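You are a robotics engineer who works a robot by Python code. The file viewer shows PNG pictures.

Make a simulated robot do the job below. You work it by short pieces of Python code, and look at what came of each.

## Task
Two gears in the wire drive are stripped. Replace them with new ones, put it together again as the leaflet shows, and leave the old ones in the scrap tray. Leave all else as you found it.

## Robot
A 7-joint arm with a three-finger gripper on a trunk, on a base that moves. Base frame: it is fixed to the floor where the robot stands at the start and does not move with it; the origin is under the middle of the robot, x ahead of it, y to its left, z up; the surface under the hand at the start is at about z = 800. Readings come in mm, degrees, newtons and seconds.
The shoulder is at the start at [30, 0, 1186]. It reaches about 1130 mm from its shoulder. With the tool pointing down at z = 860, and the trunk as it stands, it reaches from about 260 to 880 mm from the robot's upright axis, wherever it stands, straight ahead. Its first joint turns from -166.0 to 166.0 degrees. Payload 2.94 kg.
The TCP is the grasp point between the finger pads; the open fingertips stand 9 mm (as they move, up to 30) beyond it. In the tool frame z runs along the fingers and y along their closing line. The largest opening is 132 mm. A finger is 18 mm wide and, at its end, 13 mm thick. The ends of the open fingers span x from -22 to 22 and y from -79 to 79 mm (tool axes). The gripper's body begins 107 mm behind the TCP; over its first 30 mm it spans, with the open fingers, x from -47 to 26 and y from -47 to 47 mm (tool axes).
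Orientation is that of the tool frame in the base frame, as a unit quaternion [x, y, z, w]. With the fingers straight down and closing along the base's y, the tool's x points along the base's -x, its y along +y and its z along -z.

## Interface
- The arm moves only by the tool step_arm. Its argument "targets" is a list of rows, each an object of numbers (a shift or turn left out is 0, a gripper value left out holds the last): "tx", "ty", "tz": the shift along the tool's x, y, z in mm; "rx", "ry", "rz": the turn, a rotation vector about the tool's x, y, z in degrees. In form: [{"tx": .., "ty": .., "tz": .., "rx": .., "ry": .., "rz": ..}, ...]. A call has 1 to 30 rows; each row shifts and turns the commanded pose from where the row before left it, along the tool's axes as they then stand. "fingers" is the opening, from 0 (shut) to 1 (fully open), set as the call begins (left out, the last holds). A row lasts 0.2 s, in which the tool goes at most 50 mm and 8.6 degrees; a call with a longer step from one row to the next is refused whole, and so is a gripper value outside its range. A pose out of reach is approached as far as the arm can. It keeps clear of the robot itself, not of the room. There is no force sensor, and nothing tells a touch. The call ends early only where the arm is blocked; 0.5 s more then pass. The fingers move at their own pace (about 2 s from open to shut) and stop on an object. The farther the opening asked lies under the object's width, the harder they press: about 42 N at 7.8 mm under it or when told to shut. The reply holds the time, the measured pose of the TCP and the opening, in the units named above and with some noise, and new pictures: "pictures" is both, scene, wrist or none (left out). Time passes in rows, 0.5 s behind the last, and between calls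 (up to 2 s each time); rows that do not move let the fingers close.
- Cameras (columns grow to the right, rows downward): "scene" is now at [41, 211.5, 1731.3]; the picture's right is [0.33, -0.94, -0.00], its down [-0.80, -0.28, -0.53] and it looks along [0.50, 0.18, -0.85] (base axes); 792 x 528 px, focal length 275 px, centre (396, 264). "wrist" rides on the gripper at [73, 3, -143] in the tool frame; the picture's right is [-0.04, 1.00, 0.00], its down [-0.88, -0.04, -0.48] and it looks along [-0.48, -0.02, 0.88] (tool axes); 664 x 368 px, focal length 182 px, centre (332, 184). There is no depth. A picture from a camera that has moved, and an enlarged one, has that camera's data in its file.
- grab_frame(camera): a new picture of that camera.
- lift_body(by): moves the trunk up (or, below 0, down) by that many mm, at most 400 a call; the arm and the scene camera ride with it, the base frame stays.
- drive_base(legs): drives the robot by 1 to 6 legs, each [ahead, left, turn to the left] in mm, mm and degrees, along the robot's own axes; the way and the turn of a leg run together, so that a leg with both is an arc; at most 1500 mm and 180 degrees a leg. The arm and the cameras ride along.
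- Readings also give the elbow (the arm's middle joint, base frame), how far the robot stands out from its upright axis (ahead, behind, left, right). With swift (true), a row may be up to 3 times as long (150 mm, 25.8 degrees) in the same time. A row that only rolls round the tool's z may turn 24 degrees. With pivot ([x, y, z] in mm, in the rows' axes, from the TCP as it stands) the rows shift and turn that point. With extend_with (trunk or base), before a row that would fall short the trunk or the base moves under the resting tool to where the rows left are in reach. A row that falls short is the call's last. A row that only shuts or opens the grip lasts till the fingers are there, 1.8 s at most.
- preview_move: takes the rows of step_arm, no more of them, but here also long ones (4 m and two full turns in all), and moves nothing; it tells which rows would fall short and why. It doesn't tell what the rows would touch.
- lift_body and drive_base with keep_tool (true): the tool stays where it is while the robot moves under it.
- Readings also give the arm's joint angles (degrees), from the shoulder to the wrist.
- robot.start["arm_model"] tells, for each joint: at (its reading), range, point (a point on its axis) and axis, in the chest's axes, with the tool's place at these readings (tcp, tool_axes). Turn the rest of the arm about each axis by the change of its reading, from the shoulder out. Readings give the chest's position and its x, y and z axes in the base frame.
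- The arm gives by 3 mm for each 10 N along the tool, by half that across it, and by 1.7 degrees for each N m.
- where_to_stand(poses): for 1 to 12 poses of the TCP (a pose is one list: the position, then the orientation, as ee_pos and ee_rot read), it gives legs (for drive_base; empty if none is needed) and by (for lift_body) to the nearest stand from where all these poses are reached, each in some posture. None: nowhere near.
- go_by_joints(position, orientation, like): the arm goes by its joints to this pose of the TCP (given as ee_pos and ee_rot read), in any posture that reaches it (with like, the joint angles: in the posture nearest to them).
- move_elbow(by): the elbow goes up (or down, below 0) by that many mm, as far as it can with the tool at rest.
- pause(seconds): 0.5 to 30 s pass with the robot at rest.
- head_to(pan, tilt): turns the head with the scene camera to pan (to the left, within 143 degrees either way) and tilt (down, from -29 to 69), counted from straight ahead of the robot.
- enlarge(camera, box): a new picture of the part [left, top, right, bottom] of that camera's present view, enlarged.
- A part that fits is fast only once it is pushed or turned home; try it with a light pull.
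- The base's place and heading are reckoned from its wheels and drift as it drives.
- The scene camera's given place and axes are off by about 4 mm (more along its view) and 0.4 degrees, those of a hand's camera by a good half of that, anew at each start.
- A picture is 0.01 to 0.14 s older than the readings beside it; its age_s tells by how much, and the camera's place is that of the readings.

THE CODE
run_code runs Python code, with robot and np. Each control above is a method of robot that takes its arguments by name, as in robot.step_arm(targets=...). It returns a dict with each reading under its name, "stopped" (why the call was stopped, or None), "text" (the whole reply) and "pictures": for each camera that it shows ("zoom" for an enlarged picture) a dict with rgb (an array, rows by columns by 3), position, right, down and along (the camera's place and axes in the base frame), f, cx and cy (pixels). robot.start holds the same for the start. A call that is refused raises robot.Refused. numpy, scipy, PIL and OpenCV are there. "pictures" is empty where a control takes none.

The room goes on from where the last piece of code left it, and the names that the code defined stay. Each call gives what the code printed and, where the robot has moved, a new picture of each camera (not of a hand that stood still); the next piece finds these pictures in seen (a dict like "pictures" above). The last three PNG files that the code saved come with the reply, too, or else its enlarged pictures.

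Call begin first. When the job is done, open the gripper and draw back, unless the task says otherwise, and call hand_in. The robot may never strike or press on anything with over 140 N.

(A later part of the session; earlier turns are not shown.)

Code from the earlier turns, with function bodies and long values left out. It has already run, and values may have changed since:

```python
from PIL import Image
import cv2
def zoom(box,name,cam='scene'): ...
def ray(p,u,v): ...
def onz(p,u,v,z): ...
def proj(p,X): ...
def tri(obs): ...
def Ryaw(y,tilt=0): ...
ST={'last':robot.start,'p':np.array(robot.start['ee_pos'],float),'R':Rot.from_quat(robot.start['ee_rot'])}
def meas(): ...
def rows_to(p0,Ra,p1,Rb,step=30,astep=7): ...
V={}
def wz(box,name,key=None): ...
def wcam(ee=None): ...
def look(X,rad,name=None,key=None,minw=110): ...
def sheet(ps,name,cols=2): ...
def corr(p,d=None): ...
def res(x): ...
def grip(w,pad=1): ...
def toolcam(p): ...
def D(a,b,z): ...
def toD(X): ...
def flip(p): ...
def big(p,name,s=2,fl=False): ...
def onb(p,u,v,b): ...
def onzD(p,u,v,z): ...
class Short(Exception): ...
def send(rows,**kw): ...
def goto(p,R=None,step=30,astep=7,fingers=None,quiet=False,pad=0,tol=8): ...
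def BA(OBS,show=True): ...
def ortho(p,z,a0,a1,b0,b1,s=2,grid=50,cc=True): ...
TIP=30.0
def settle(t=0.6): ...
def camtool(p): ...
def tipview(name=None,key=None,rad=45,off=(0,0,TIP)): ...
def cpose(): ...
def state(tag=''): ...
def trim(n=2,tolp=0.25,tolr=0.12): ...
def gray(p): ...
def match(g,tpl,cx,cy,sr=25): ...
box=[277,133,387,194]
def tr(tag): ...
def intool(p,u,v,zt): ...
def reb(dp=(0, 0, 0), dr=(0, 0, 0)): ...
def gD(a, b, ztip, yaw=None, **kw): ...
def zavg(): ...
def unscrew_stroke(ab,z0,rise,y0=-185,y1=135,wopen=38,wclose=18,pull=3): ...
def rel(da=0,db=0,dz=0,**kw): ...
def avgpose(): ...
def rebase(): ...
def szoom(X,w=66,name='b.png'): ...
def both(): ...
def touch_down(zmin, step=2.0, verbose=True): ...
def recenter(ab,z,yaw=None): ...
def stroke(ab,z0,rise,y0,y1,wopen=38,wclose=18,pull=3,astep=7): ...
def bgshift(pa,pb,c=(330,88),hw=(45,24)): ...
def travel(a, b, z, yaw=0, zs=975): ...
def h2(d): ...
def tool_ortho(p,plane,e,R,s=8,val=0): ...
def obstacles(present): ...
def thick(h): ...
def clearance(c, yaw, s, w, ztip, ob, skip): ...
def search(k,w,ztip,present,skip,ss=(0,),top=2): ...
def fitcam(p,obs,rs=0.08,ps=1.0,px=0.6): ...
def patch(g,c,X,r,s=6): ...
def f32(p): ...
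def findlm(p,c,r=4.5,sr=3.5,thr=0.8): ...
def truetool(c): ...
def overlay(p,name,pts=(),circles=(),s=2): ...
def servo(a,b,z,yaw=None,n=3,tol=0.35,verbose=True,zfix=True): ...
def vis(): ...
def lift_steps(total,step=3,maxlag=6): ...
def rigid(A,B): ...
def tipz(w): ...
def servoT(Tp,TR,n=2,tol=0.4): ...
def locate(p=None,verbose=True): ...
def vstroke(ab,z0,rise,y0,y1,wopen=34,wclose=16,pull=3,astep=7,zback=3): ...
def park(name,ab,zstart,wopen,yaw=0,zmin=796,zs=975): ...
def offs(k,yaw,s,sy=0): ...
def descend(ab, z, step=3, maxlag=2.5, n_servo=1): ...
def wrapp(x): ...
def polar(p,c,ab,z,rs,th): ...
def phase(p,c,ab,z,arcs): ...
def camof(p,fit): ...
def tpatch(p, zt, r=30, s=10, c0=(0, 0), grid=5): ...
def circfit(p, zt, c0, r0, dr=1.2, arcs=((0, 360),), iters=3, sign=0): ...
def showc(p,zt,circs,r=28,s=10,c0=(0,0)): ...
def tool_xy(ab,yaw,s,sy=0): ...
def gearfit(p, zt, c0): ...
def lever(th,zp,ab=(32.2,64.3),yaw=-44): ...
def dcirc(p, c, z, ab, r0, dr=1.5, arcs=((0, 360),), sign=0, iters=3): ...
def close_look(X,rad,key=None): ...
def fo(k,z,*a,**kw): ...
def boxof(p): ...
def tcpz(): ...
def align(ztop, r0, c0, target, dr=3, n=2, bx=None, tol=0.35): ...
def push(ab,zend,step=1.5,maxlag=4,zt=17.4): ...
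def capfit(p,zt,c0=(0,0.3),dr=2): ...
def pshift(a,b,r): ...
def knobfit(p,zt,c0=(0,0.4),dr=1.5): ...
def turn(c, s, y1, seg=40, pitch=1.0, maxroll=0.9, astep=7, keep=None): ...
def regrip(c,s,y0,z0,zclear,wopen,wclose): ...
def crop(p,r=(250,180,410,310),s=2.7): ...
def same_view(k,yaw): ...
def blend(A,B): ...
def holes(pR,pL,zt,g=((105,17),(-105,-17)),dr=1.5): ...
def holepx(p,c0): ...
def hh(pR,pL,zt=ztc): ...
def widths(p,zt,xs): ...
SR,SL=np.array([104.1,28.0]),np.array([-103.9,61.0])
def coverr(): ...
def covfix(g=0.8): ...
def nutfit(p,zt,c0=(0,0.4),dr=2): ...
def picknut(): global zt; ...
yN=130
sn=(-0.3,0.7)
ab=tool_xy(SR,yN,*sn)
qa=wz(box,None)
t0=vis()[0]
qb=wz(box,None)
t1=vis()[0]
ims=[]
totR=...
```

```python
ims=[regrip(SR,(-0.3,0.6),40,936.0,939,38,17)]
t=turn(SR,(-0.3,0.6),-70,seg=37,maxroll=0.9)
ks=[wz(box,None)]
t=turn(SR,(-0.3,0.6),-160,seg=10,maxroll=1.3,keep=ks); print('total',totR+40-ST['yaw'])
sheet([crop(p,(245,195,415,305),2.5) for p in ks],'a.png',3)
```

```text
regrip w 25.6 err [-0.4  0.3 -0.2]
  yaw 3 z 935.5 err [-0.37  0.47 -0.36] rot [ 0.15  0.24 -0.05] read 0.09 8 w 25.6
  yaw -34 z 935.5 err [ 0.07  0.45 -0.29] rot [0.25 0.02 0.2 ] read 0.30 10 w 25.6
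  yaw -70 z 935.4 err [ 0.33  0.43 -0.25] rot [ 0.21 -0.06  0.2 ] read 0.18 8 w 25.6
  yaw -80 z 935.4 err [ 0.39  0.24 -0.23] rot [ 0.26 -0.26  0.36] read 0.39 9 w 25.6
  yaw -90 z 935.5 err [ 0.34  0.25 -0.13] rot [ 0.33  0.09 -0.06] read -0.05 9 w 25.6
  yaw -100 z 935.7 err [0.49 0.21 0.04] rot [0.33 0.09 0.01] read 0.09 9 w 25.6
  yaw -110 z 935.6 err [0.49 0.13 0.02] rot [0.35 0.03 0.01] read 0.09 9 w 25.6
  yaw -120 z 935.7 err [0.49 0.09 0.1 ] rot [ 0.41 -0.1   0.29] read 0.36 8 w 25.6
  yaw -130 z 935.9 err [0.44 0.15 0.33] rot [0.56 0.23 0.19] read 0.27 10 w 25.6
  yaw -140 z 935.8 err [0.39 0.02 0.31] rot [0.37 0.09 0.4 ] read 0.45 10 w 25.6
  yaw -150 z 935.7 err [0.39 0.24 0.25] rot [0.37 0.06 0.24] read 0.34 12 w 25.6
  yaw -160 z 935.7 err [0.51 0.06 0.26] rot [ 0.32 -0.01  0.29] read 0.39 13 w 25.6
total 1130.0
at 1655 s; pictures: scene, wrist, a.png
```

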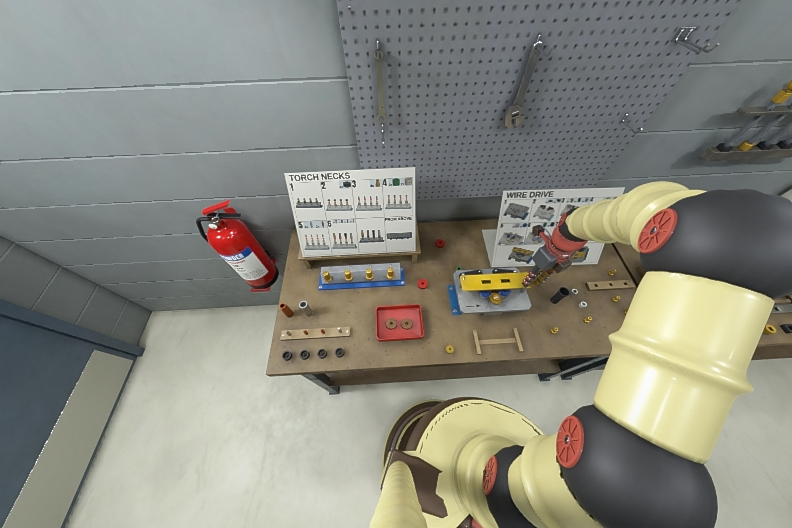

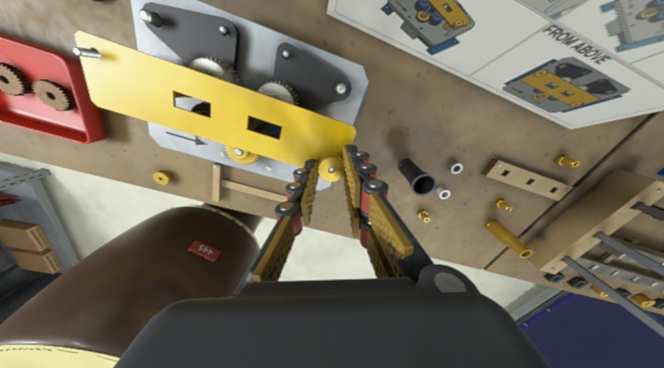

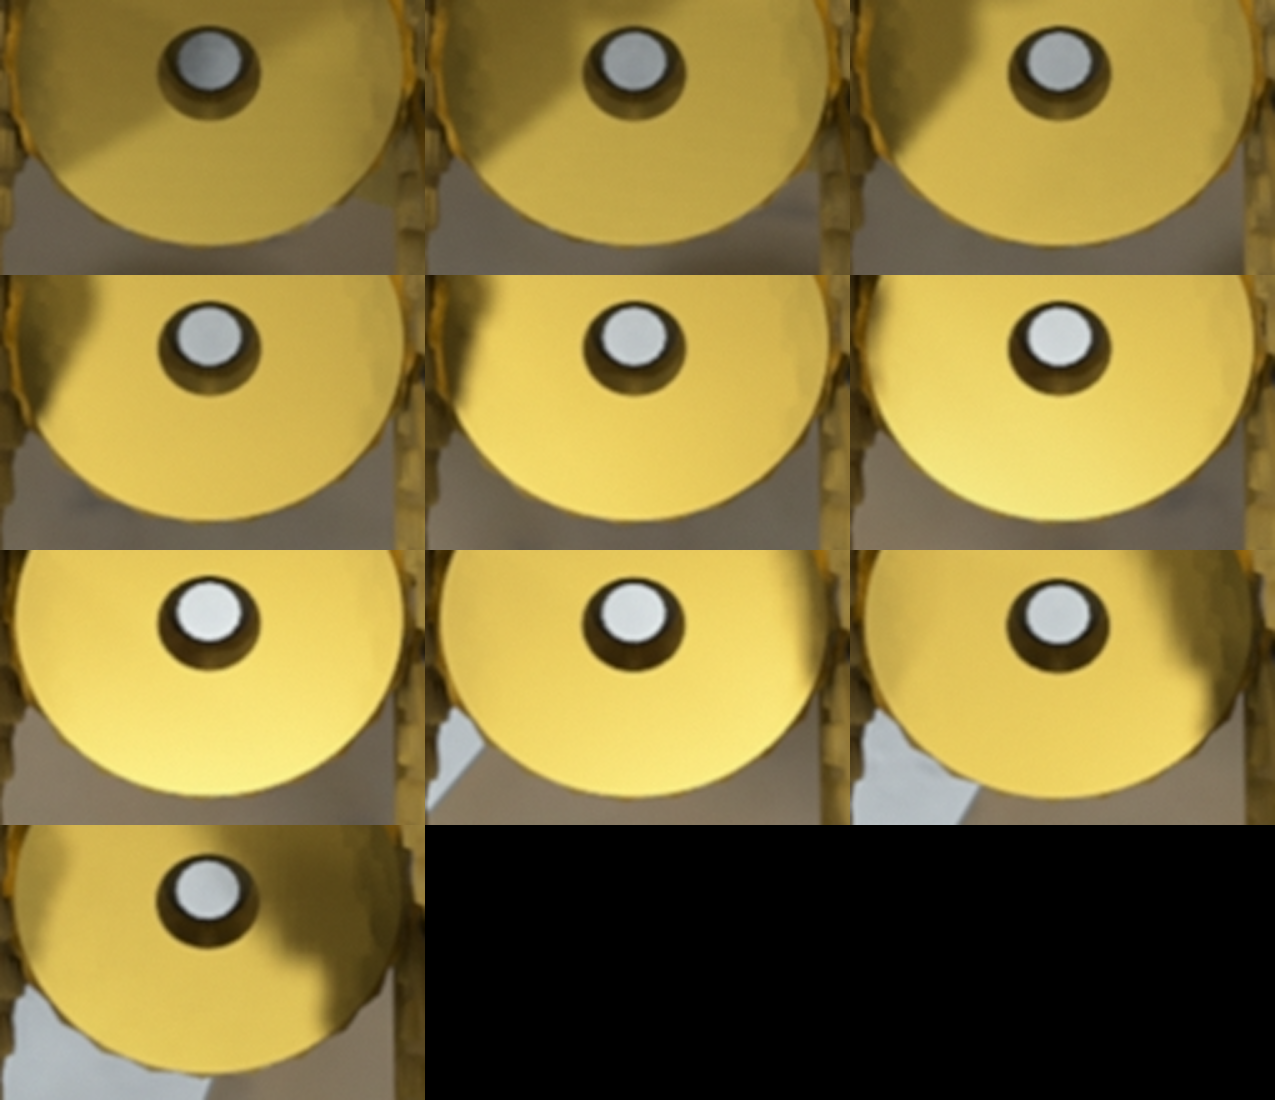

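```python
def unwrap(p,zt=20,c=(-0.3,0.6)):
    c=circfit(p,zt,c,3.3,dr=1.3)[0]; tc=toolcam(p); g=f32(p)
    th=np.radians(np.arange(-60,60,0.2)); zz=np.arange(zt-0.5,zt+12,0.25); tt,z2=np.meshgrid(th,zz)
    X=np.stack([c[0]+13*np.cos(tt).ravel(),c[1]+13*np.sin(tt).ravel(),z2.ravel()],1); uv=proj(tc,X).astype('float32').reshape(*tt.shape,2)
    v=cv2.remap(g,uv[...,0],uv[...,1],cv2.INTER_CUBIC); v=v-cv2.GaussianBlur(v,(0,0),sigmaX=40,sigmaY=0.1)
    return np.clip(128+v.mean(2)*8,0,255).astype('uint8')
k2=[]; t=turn(SR,(-0.3,0.6),-180,seg=4,maxroll=1.3,keep=k2,pitch=0)
U=[unwrap(p) for p in ks+k2]
im=np.vstack([np.vstack([u,np.zeros((4,u.shape[1]),'uint8')]) for u in U]); Image.fromarray(cv2.resize(im,None,fx=2,fy=1.3)).save('a.png')
```

```text
yaw -164 z 935.7 err [0.38 0.23 0.27] rot [ 0.27 -0.08  0.51] read 0.47 13 w 25.6
  yaw -168 z 935.7 err [ 0.59 -0.08  0.28] rot [0.47 0.01 0.45] read 0.38 15 w 25.6
  yaw -172 z 935.8 err [0.55 0.15 0.33] rot [-0.02 -0.07  0.54] read 0.54 15 w 25.6
  yaw -176 z 935.7 err [ 0.52 -0.01  0.26] rot [0.26 0.1  0.27] read 0.39 15 w 25.6
  yaw -180 z 935.8 err [0.77 0.06 0.4 ] rot [0.32 0.16 0.49] read 0.50 14 w 25.6
at 1660 s; pictures: scene, wrist, a.png
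```

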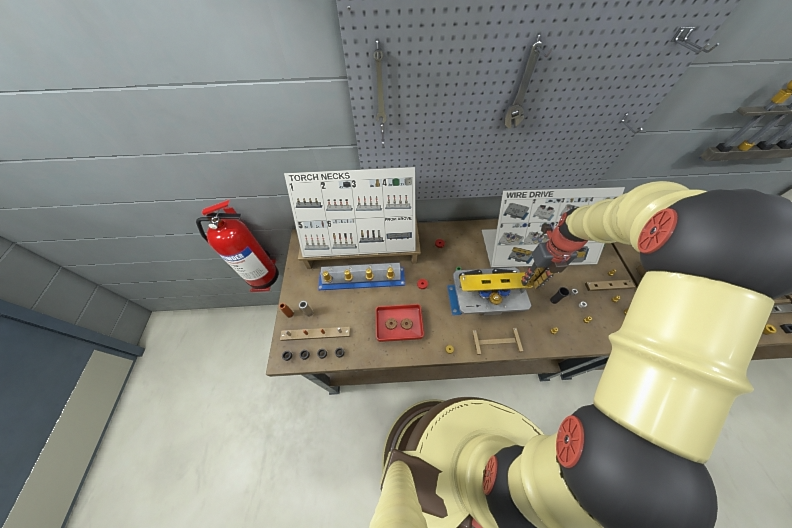

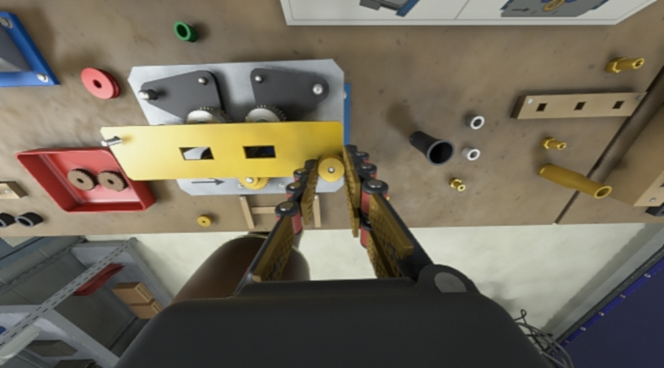

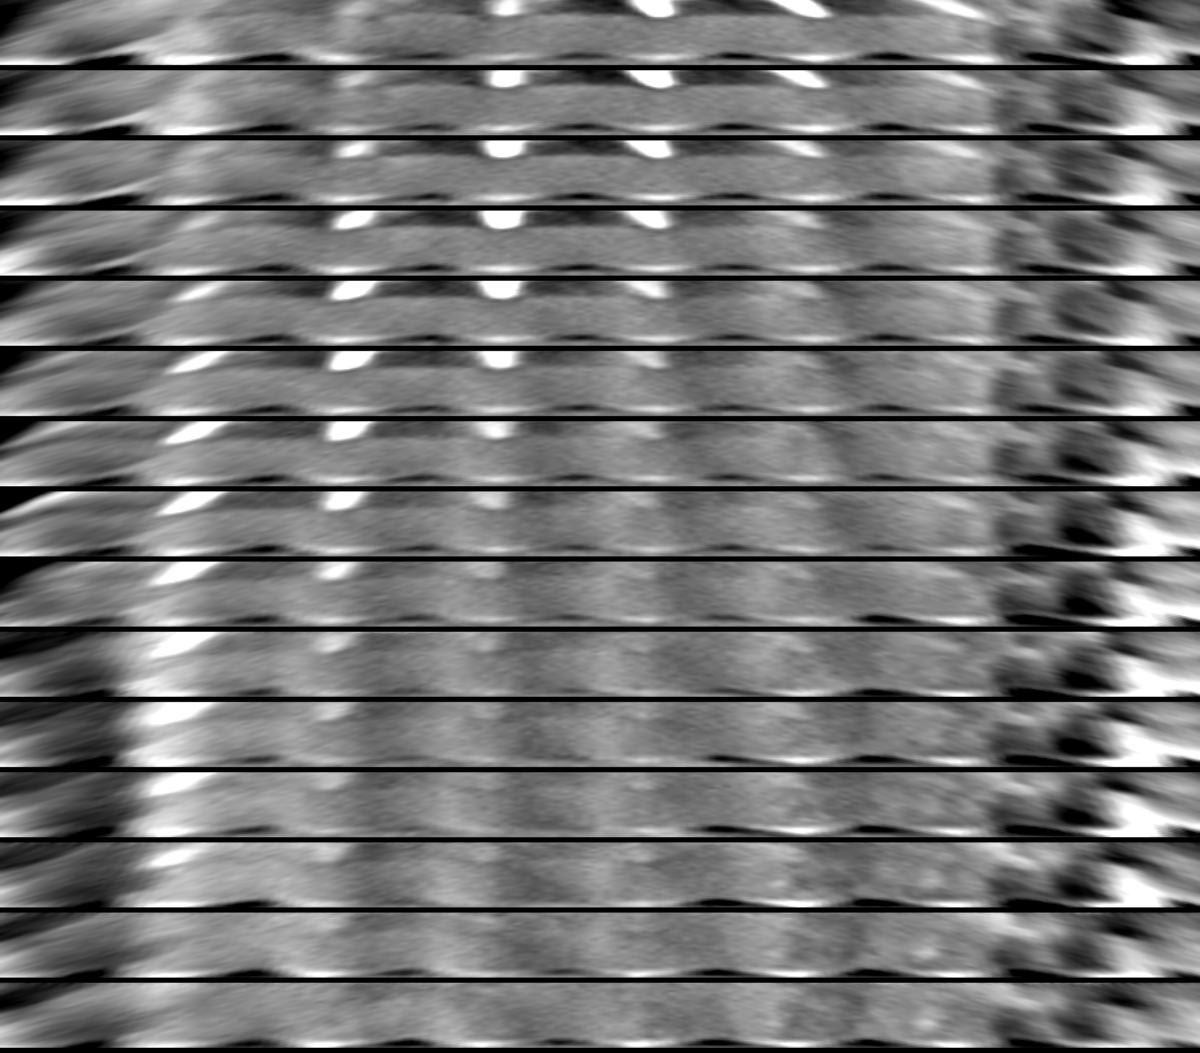

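```python
def kphase(p):
    u=unwrap(p).astype('float32')-128; th=np.radians(np.arange(-60,60,0.2)); w=(abs(th)<np.radians(30))*np.cos(th*3)**2
    prof=u[42:50].mean(0); z=(prof*w*np.exp(1j*24*th)).sum(); return round(float(np.degrees(np.angle(z))/24),1),int(abs(z))
print([kphase(p) for p in ks+k2])
totR=1150
k3=[regrip(SR,(-0.3,0.6),-60,936.0,939,38,17)]
for i in range(12):
    t=turn(SR,(-0.3,0.6),ST['yaw']-5,seg=5,maxroll=1.3,keep=k3,pitch=1); print('     phase',kphase(k3[-1]))
    if t: break
U=[unwrap(p) for p in k3]
im=np.vstack([np.vstack([u,np.zeros((4,u.shape[1]),'uint8')]) for u in U]); Image.fromarray(cv2.resize(im,None,fx=2,fy=1.3)).save('a.png')
```

```text
[(5.7, 3220), (5.5, 4036), (5.4, 3959), (5.4, 4260), (5.4, 4061), (5.0, 3670), (4.9, 3075), (4.6, 2717), (4.0, 2235), (3.8, 2430), (4.5, 2286), (4.3, 2755), (3.3, 3133), (3.5, 4342), (3.5, 5423)]
regrip w 25.8 err [ 0.2 -0.1  0.5]
  yaw -65 z 936.1 err [ 0.06 -0.2   0.16] rot [-0.11 -0.3   0.17] read 0.27 8 w 25.8
     phase (-0.3, 2390)
  yaw -70 z 936.2 err [-0.37 -0.02  0.19] rot [-0.32  0.19  0.63] read 0.69 9 w 25.8
     phase (-5.0, 2470)
  yaw -75 z 936.1 err [-1.    0.13  0.11] rot [0.   0.11 0.36] read 0.31 9 w 25.8
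     phase (6.1, 4503)
  yaw -80 z 936.2 err [-1.1   0.13  0.21] rot [0.13 0.06 0.39] read 0.39 9 w 25.8
     phase (4.8, 4921)
  yaw -85 z 936.1 err [-1.09  0.18  0.12] rot [0.27 0.07 0.47] read 0.51 9 w 25.8
     phase (3.9, 4814)
  yaw -90 z 936.1 err [-1.2   0.36  0.21] rot [ 0.11 -0.01  0.33] read 0.26 9 w 25.8
     phase (-5.4, 258)
  yaw -95 z 936.1 err [-1.21  0.48  0.24] rot [ 0.12 -0.09  0.56] read 0.56 9 w 25.8
     phase (-1.2, 219)
  yaw -100 z 936.4 err [-1.18  0.62  0.53] rot [ 0.14 -0.18  0.3 ] read 0.50 9 w 25.8
     phase (-6.9, 298)
  yaw -105 z 936.3 err [-1.15  0.81  0.43] rot [ 0.03 -0.26  0.52] read 0.61 9 w 25.8
     phase (4.1, 71)
  yaw -110 z 936.3 err [-1.28  0.73  0.42] rot [ 0.31 -0.45  0.76] read 0.74 9 w 25.8
     phase (-0.4, 145)
  yaw -115 z 936.5 err [-1.08  1.02  0.61] rot [ 0.36 -0.24  0.28] read 0.39 8 w 25.8
     phase (-3.9, 44)
  yaw -120 z 936.4 err [-0.92  1.02  0.61] rot [ 0.18 -0.32  0.61] read 0.69 8 w 25.8
     phase (4.4, 24)
at 1684 s; pictures: scene, wrist, a.png
```

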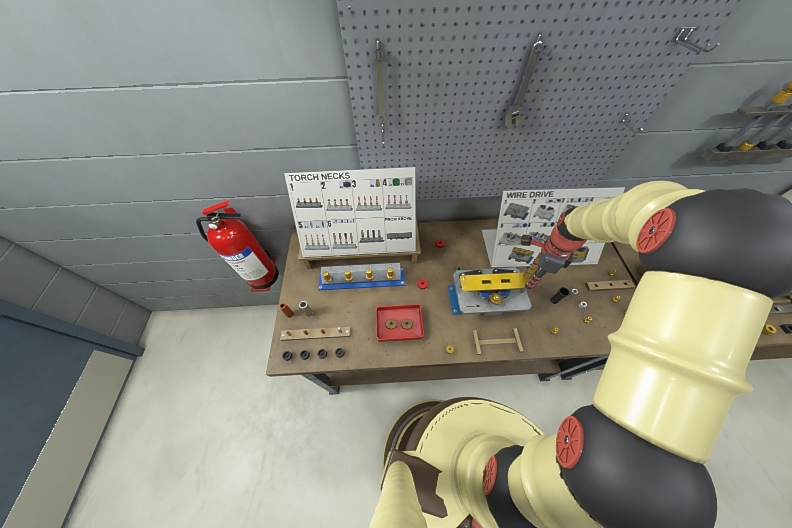

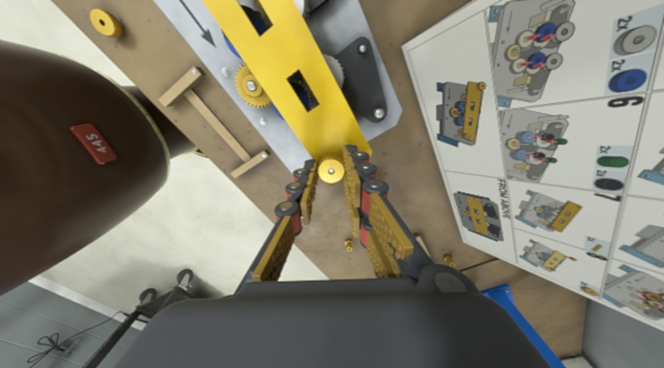

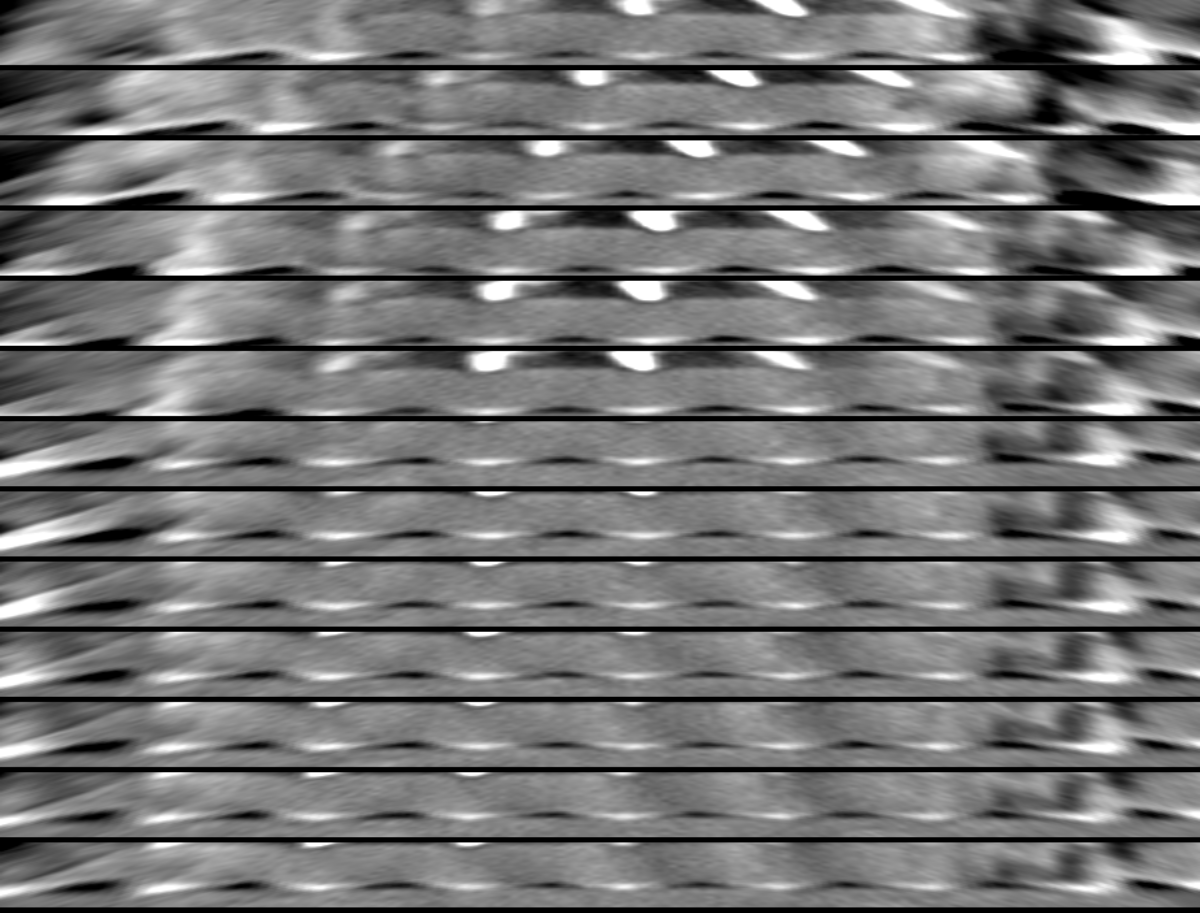

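```python
def depth(p,zt=20,c0=(-0.3,0.6)):
    c,r,e=circfit(p,zt,c0,12.5,dr=1.8,arcs=((100,260),))
    c,r,e=circfit(p,zt,c,3.35,dr=0.9,sign=1)
    s,rs,es=circfit(p,zt,c+[0.9,0],2.0,dr=0.7,sign=-1)
    return [round(float(x),2) for x in (c[0],c[1],r,s[0]-c[0],s[1]-c[1],rs,(s[0]-c[0])/(73-c[0])*163)]
angs=list(range(1040,1131,10))+[1134,1138,1142,1146,1150]+[1150,1150,1151,1152,1156,1160,1165,1170,1175,1180,1185,1189,1194]
for a_,p in zip(angs,ks+k2+k3): print(a_,depth(p))
for k in ['t0','t1','t2','c0','c1','c2','c3','c4','c5','s1','s1w','v1']:
    try: print(k,toD(V[k]['ee'][0]),boxof(V[k]))
    except Exception as ex: print(k,ex)
sheet([V[k] for k in ['t0','t1','t2','c0','c1','c2']],'a.png')
```

```text
1040 [0.06, 0.52, 3.35, 0.9, 0.05, 2.0, 2.01]
1050 [0.03, 0.54, 3.35, 0.9, 0.03, 2.01, 2.0]
1060 [0.04, 0.54, 3.34, 0.88, 0.03, 2.02, 1.97]
1070 [0.04, 0.54, 3.34, 0.88, 0.03, 2.02, 1.96]
1080 [0.05, 0.54, 3.34, 0.87, 0.02, 2.03, 1.94]
1090 [0.04, 0.56, 3.34, 0.86, 0.02, 2.03, 1.93]
1100 [0.06, 0.51, 3.33, 0.83, 0.03, 2.04, 1.86]
1110 [-0.02, 0.49, 3.33, 0.84, 0.04, 2.03, 1.87]
1120 [-0.12, 0.44, 3.33, 0.83, 0.03, 2.03, 1.85]
1130 [-0.15, 0.41, 3.33, 0.83, 0.03, 2.02, 1.84]
1134 [-0.15, 0.42, 3.34, 0.82, 0.03, 2.02, 1.82]
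1138 [-0.14, 0.42, 3.34, 0.82, 0.04, 2.02, 1.82]
1142 [-0.18, 0.4, 3.33, 0.82, 0.03, 2.02, 1.83]
1146 [-0.19, 0.37, 3.34, 0.82, 0.04, 2.03, 1.83]
1150 [-0.17, 0.37, 3.34, 0.81, 0.04, 2.03, 1.81]
1150 [0.18, 0.86, 3.33, 0.83, 0.05, 1.99, 1.85]
1150 [-0.01, 0.74, 3.33, 0.83, 0.04, 1.98, 1.86]
1151 [-0.33, 0.57, 3.34, 0.81, 0.05, 2.0, 1.8]
1152 [-0.88, 0.39, 3.33, 0.84, 0.04, 2.0, 1.84]
1156 [-1.03, 0.38, 3.33, 0.83, 0.04, 2.0, 1.83]
1160 [-1.06, 0.37, 3.33, 0.85, 0.04, 2.01, 1.86]
1165 [-1.18, 0.34, 3.33, 0.84, 0.04, 2.01, 1.84]
1170 [-1.19, 0.34, 3.32, 0.83, 0.05, 2.02, 1.81]
1175 [-1.24, 0.34, 3.32, 0.84, 0.04, 2.01, 1.84]
1180 [-1.34, 0.33, 3.32, 0.84, 0.03, 2.01, 1.83]
1185 [-1.39, 0.34, 3.32, 0.83, 0.03, 2.02, 1.83]
1189 [-1.36, 0.34, 3.31, 0.82, 0.03, 2.02, 1.81]
1194 [-1.36, 0.31, 3.31, 0.82, 0.04, 2.02, 1.8]
t0 [ -61.7   39.2 1021.9] [217, 77, 449, 206]
t1 [ -28.4   28.8 1025.6] [221, 86, 454, 215]
t2 [  -2.4   17.  1027.3] [227, 71, 469, 205]
c0 [   4.   -17.4 1040.8] [220, 95, 442, 218]
c1 [  19.1    5.2 1041.4] [222, 86, 447, 210]
c2 [  21.5   35.3 1043.2] [233, 94, 453, 216]
c3 [ -17.5   17.  1042.3] [209, 90, 432, 213]
c4 [   3.3   42.8 1040.8] [204, 93, 426, 216]
c5 [  11.6   48.7 1042.2] [223, 105, 438, 224]
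s1 [ -0.5 -74.4 941.2] [278, 154, 388, 214]
s1w [ -0.5 -74.4 941.2] [230, 127, 436, 241]
v1 [   6.   -78.5 1112. ] [270, 135, 410, 213]
at 1684 s; pictures: a.png
```

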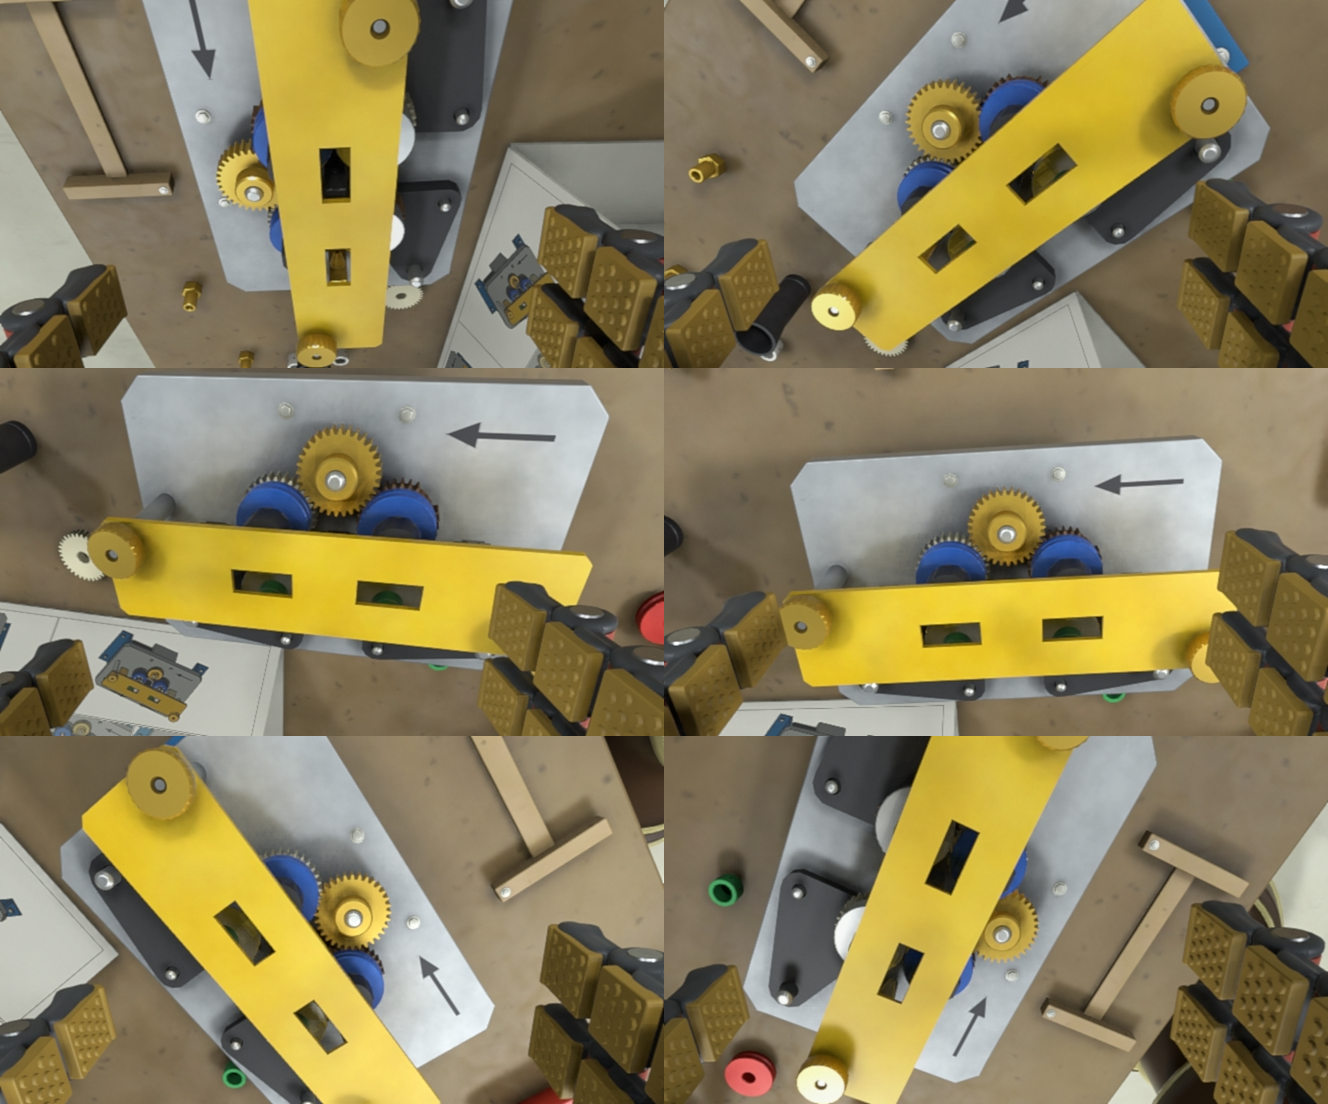

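```python
t0=vis()[0]; rel(dz=4.5); settle(0.5); t1=vis()[0]; q=wz(box,None); print('pull',t0,t1,ST['p'][2]-TIP,depth(q,c0=(-1.3,0.3))); rel(dz=-4)
grip(40); rebase(); rel(dz=30,step=8); gD(104,28,990,quiet=True); gD(-30,-60,995,-40,quiet=True,astep=8.5)
travel(-165,-136.5,825,0); state()
p=wz(box,None); zt=tcpz()-815.3
c,r,e=nutfit(p,zt,dr=3.5); print(c,r,e)
sheet([q,p,showc(p,zt,[(c,r)],c0=(0,0),s=6)],'a.png')
```

```text
pull [102.6  28.7 936.5] [102.6  28.7 936.6] 940.3333333333316 [-1.3, 0.32, 3.31, 0.82, 0.04, 2.02, 1.81]
 tip [-163.45 -135.26  826.08] -cmd [1.55 1.24 1.08] roterr [-0.18 -0.08  0.05] | read-cmd [ 2.49  2.11 -0.4 ] w 40.2
[2.2 2.4] 3.3193428127220477 0.005304330410254243
at 1696 s; pictures: scene, wrist, a.png
```

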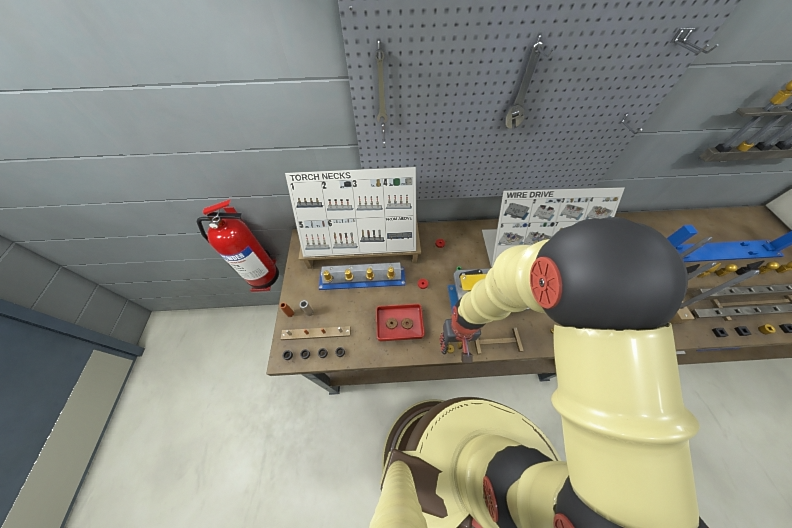

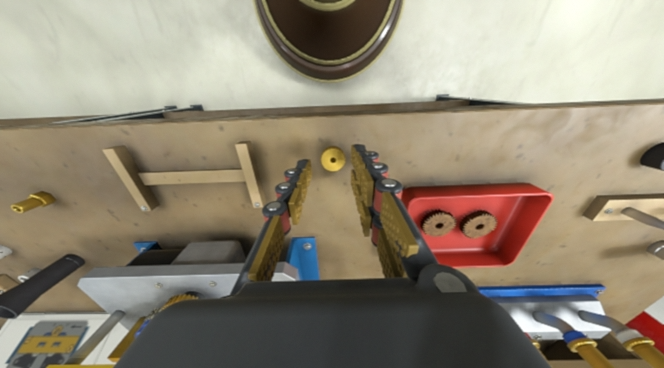

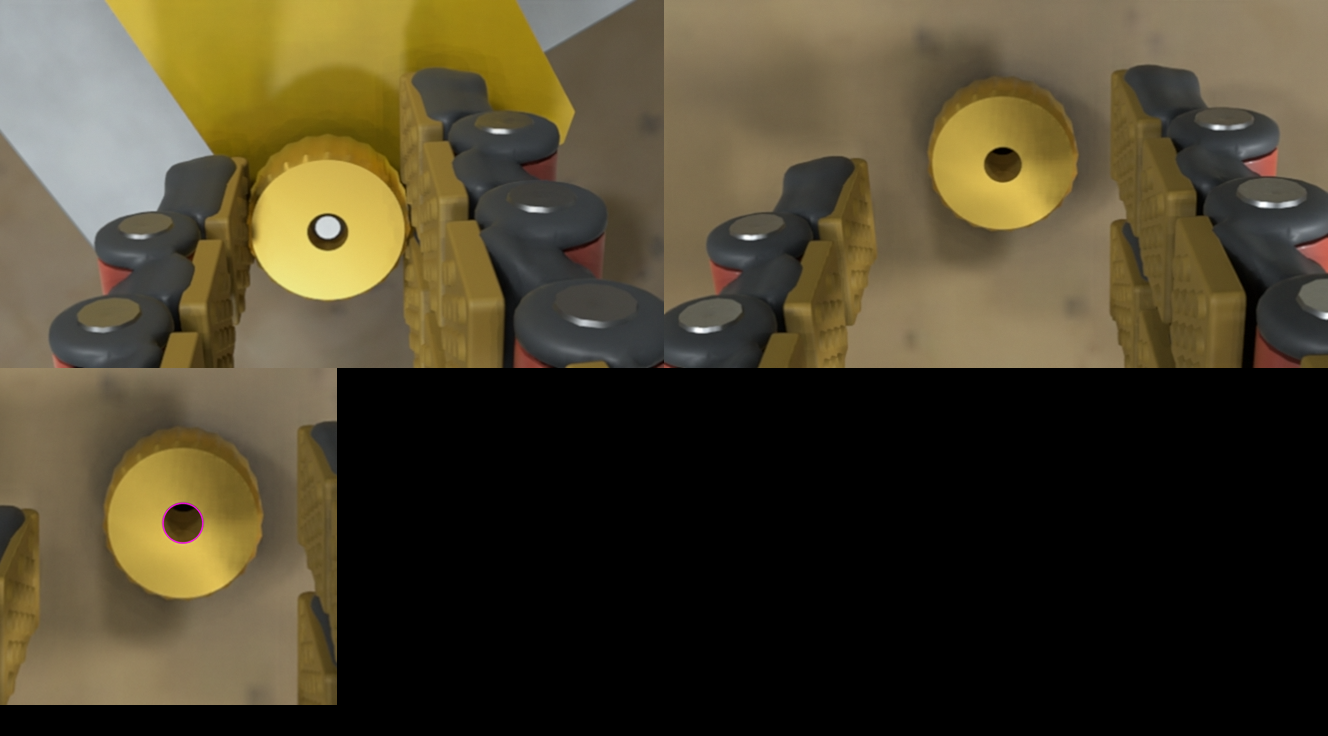

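```python
rebase(); goto(ST['p']+ST['R'].apply([2.0,1.8,0]),quiet=True,step=5); settle(0.5)
ims=picknut(); sn=circfit(ims[-1],zt,(0,0.4),3.3,dr=1.5)[0]; ztn=zt; print(sn,zt)
sn=(sn[0]-0.15,sn[1]); yN=142; ab=tool_xy(SL,yN,*sn)
gD(*toD(ST['p'])[:2],990,quiet=True); travel(*ab,985,yN,zs=990); p,e,R=locate()
pz=close_look(D(*SL,940),26)
overlay(pz,'b.png',[],[(*SL,944.5,2.1),(*SL,931.6,3)])
sheet(ims+[p],'a.png'); print(ST['last']['text'])
```

```text
812 [1.18 0.16] 3.29 0.0 27.1
812 [-0.87 -0.03] 3.31 0.0 27.8
803.5 [0.43 0.03] 3.3 0.0 19.1
803.5 [-0.68  0.38] 3.31 0.0 19.1
803.5 [-0.69  0.38] 3.31 0.0 19.1
25.7
 tip [-165.07 -137.02  805.1 ] -cmd [-0.86  0.56  1.6 ] roterr [ 0.01  0.01 -0.05] | read-cmd [-1.72 -0.4   1.2 ] w 25.7
(array([-0.69,  0.38]), np.float64(3.317763855438164), 0.003757801826134388)
(array([-0.41,  0.66]), np.float64(3.3184735802935794), 0.007118870557324408)
(array([-0.4 ,  0.66]), np.float64(3.3243401553351584), 0.006294839162529486)
(array([-0.4 ,  0.66]), np.float64(3.3173174998951516), 0.010910926534059673)
[-0.4  0.7] 19.07243377852319
locate 11 / 11 rms 0.64 tip [-104.06   61.01  984.07] -cmd [ 0.02 -0.83 -0.93] rot [-0.14  0.28  0.25]
locate 11 / 11 rms 0.64 tip [-104.06   61.02  984.07] -cmd [ 0.02 -0.83 -0.93] rot [-0.14  0.28  0.25]
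clock: 1716.2
ee_pos: [534.6, 156.8, 1014.5]
ee_rot: [0.992, -0.127, -0.001, -0.001]
width: 25.7
joint angles: [-17.1, 8.1, 32.0, 96.2, 0.4, 43.6, -148.6]
elbow: [228.6, 61.0, 1558.0]
trunk travel left (down, up): [-254.0, 286.0]
robot x, y, heading: [1.5, -0.5, 0.1]
stands out: [629.0, 270.0, 301.0, 270.0]
chest position: [4.9, 3.3, 1187.5]
chest axes: [[1.0, 0.0, -0.0043], [0.0, 1.0, -0.0021], [0.0043, 0.0021, 1.0]]
head pan, tilt: [19.3, 57.9]
at 1716 s; pictures: scene, wrist, b.png, a.png
```

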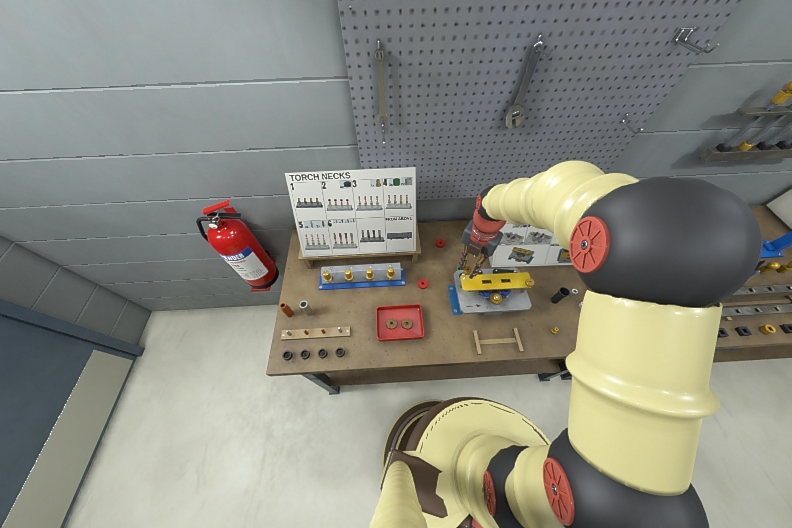

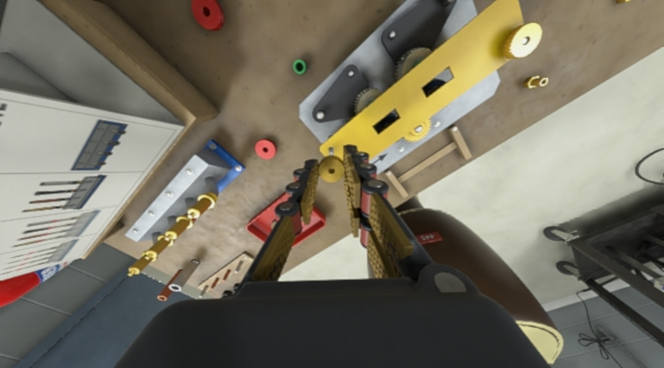

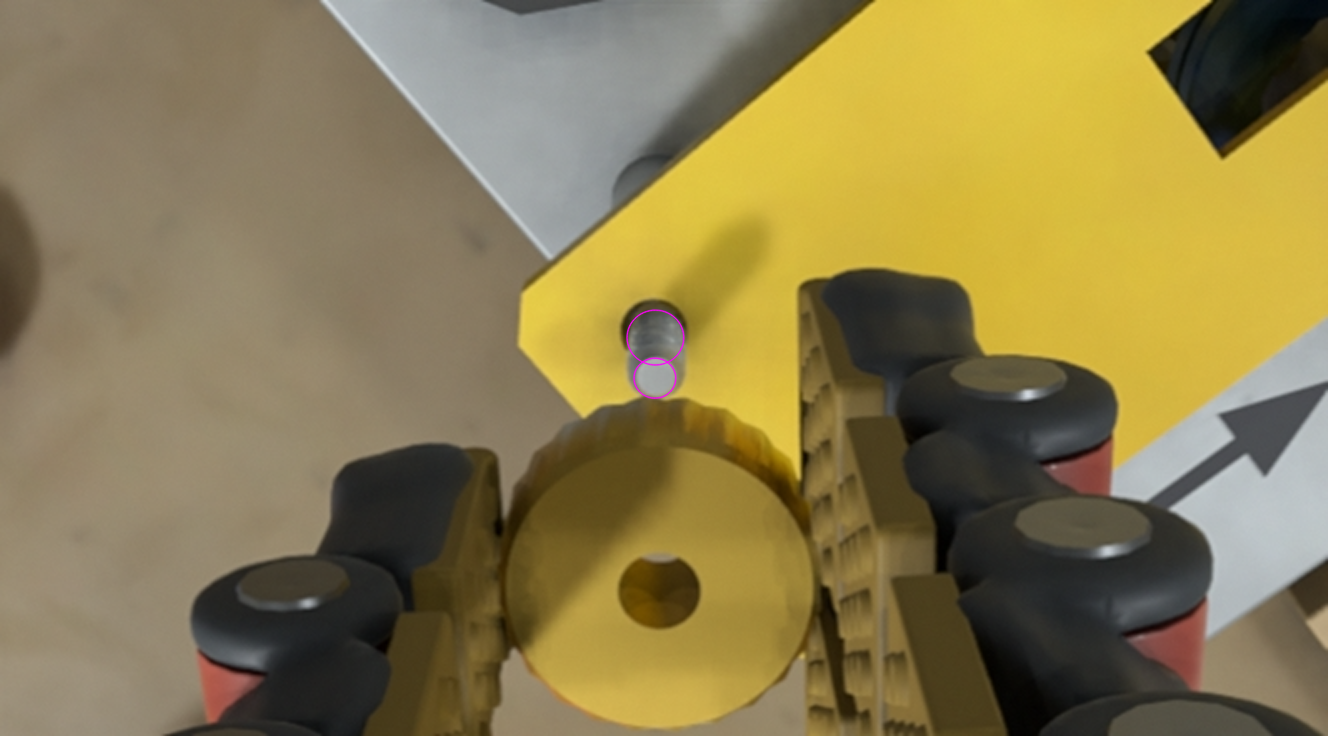

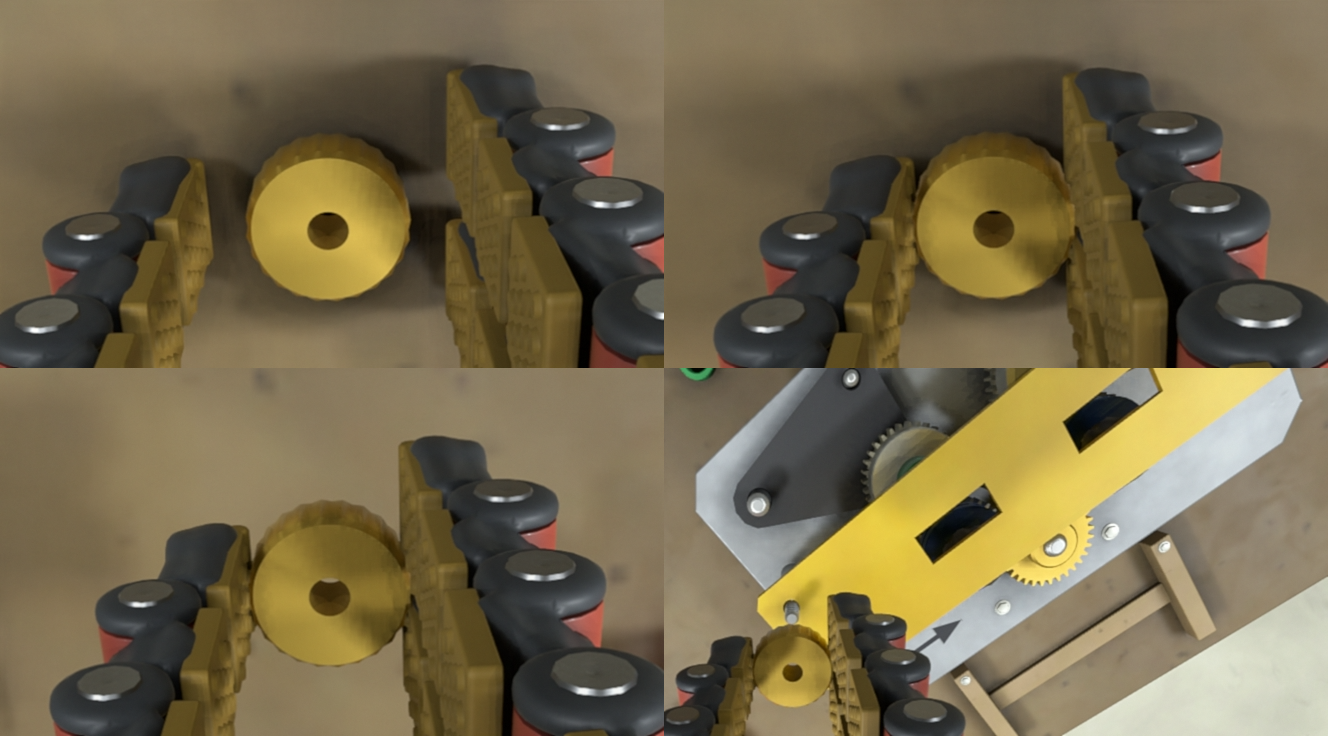

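```python
sn=(-0.65,0.66); ab=tool_xy(SL,yN,*sn)
gD(*ab,953,quiet=True,step=8); settle(0.5); servo(*ab,953,n=3)
ims=[wz(box,None)]
for z in [946,941,936.8]:
    ok=descend(ab,z,step=1.8,maxlag=2.4); ims.append(wz(box,None))
    if not ok: break
sheet(ims,'a.png')
```

```text
servo 9 err [ 0.4   0.35 -1.6 ] rot [-0.19  0.3   0.27]
servo 10 err [-0.57 -0.67  0.1 ] rot [-0.17  0.22  0.27]
servo 9 err [-0.14 -0.38  0.17] rot [-0.16  0.24  0.26]
servo 8 err [ 0.25 -0.27  0.32] rot [-0.08  0.22  0.26]
  down 951.2 err [-0.3  0.5 -0. ] 10
  down 949.4 err [0.5 0.4 1.5] 9
  down 947.6 err [ 0.  -0.1  0.8] 9
  down 946 err [ 0.7 -0.   0.1] 10
  down 944.2 err [0.3 0.4 0.1] 9
  down 942.4 err [ 0.3  0.2 -0.1] 8
  down 941 err [-0.1  0.1 -0. ] 8
  down 939.2 err [0.1 0.6 0.8] 9
  down 937.4 err [0.3 0.2 2.1] 9
  down 936.8 err [0.2 0.3 2.6] 9
BLOCKED
at 1726 s; pictures: scene, wrist, a.png
```

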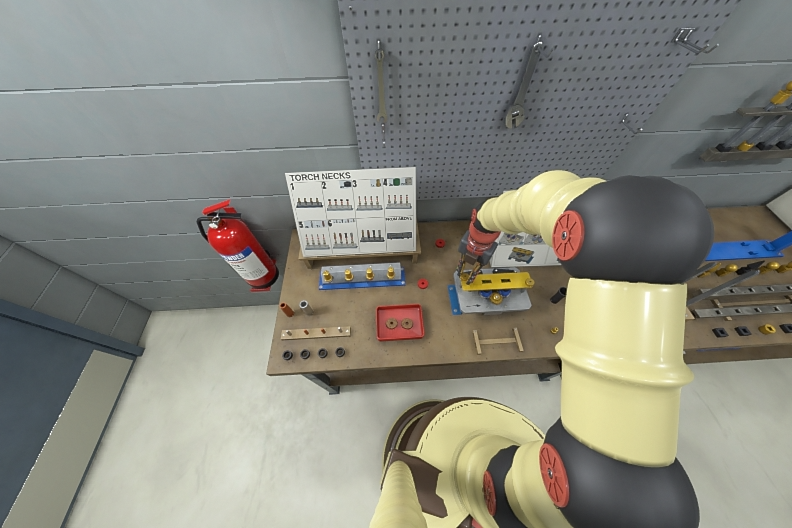

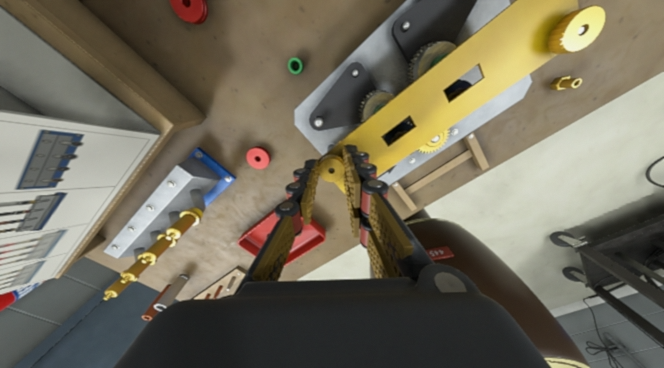

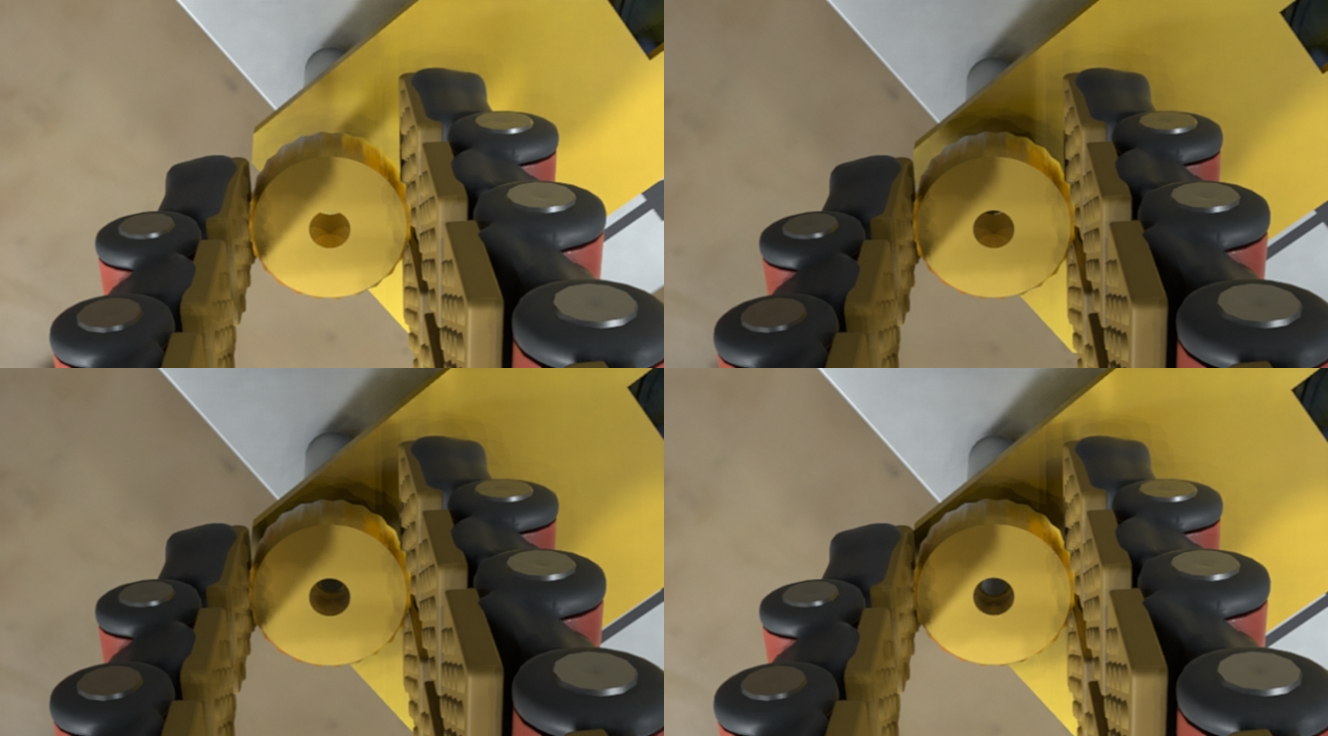

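```python
rel(dz=0.5)
t=turn(SL,sn,-165,seg=52,maxroll=1.2); totL=yN-ST['yaw']; print(totL)
qa=wz(box,None); t0=vis()[0]
rel(dz=5); settle(0.5); qb=wz(box,None); t1=vis()[0]; print('pull',t0,t1,ST['p'][2]-TIP); rel(dz=-3)
ims=[qa,qb]
if t1[2]-t0[2]<0.8 and not t:
  for k in range(2):
    ims.append(regrip(SL,(-0.3,0.6),142,936.3,939,38,18))
    t=turn(SL,(-0.3,0.6),-165,seg=62,maxroll=0.9); ims.append(wz(box,None)); totL+=142-ST['yaw']; print('total',totL,depth(ims[-1]))
    if t: break
sheet(ims,'a.png')
```

```text
yaw 90 z 939.4 err [ 0.4  -0.38  2.22] rot [-0.1   0.13  0.1 ] read 0.11 10 w 25.7
  yaw 38 z 938.9 err [ 0.2  -0.7   1.84] rot [0.01 0.14 0.17] read 0.03 7 w 25.7
  yaw -14 z 938.7 err [-0.09 -0.73  1.85] rot [-0.04  0.12  0.34] read 0.37 11 w 25.7
  yaw -66 z 939.0 err [-0.07 -0.24  2.26] rot [ 0.29  0.16 -0.14] read 0.03 15 w 25.7
  yaw -118 z 938.7 err [-0.09  0.1   2.1 ] rot [ 0.22  0.13 -0.17] read -0.09 12 w 25.7
  yaw -165 z 938.3 err [-0.3   0.24  1.84] rot [ 0.04 -0.21 -0.06] read -0.08 8 w 25.7
307.0
pull [-105.    61.7  938.3] [-105.    61.7  938.3] 941.4472222222222
regrip w 25.5 err [-0.1 -0.1 -0.4]
  yaw 80 z 935.9 err [-0.19 -0.08 -0.18] rot [ 0.    0.28 -0.23] read -0.24 10 w 25.5
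  yaw 18 z 935.7 err [-0.01 -0.32 -0.26] rot [ 0.28  0.08 -0.2 ] read -0.19 12 w 25.5
  yaw -44 z 935.7 err [ 0.   -0.27 -0.1 ] rot [ 0.03  0.28 -0.3 ] read -0.24 8 w 25.5
  yaw -106 z 935.1 err [ 0.21 -0.18 -0.52] rot [ 0.3   0.21 -0.16] read -0.09 7 w 25.5
  yaw -165 z 935.5 err [-0.23 -0.17  0.1 ] rot [ 0.31  0.16 -0.24] read -0.08 7 w 25.5
total 614.0 [-0.86, 0.73, 3.4, 1.33, 0.06, 1.97, 2.94]
regrip w 25.6 err [ 0.5  0.6 -0.4]
  yaw 80 z 935.9 err [ 0.51 -0.19 -0.24] rot [-0.13 -0.17  0.17] read 0.09 10 w 25.6
  yaw 18 z 935.7 err [ 0.13 -0.78 -0.3 ] rot [-0.19 -0.07 -0.02] read 0.07 12 w 25.6
  yaw -44 z 935.4 err [-0.4  -0.78 -0.43] rot [-0.1  0.1  0.1] read 0.12 8 w 25.6
  yaw -106 z 935.1 err [-0.28 -0.03 -0.52] rot [-0.1   0.07  0.07] read 0.14 7 w 25.6
  yaw -165 z 935.1 err [-0.1   0.3  -0.34] rot [0.03 0.1  0.01] read 0.02 7 w 25.6
total 921.0 [-1.1, 0.65, 3.37, 1.03, 0.04, 2.01, 2.27]
at 1798 s; pictures: scene, wrist, a.png
```

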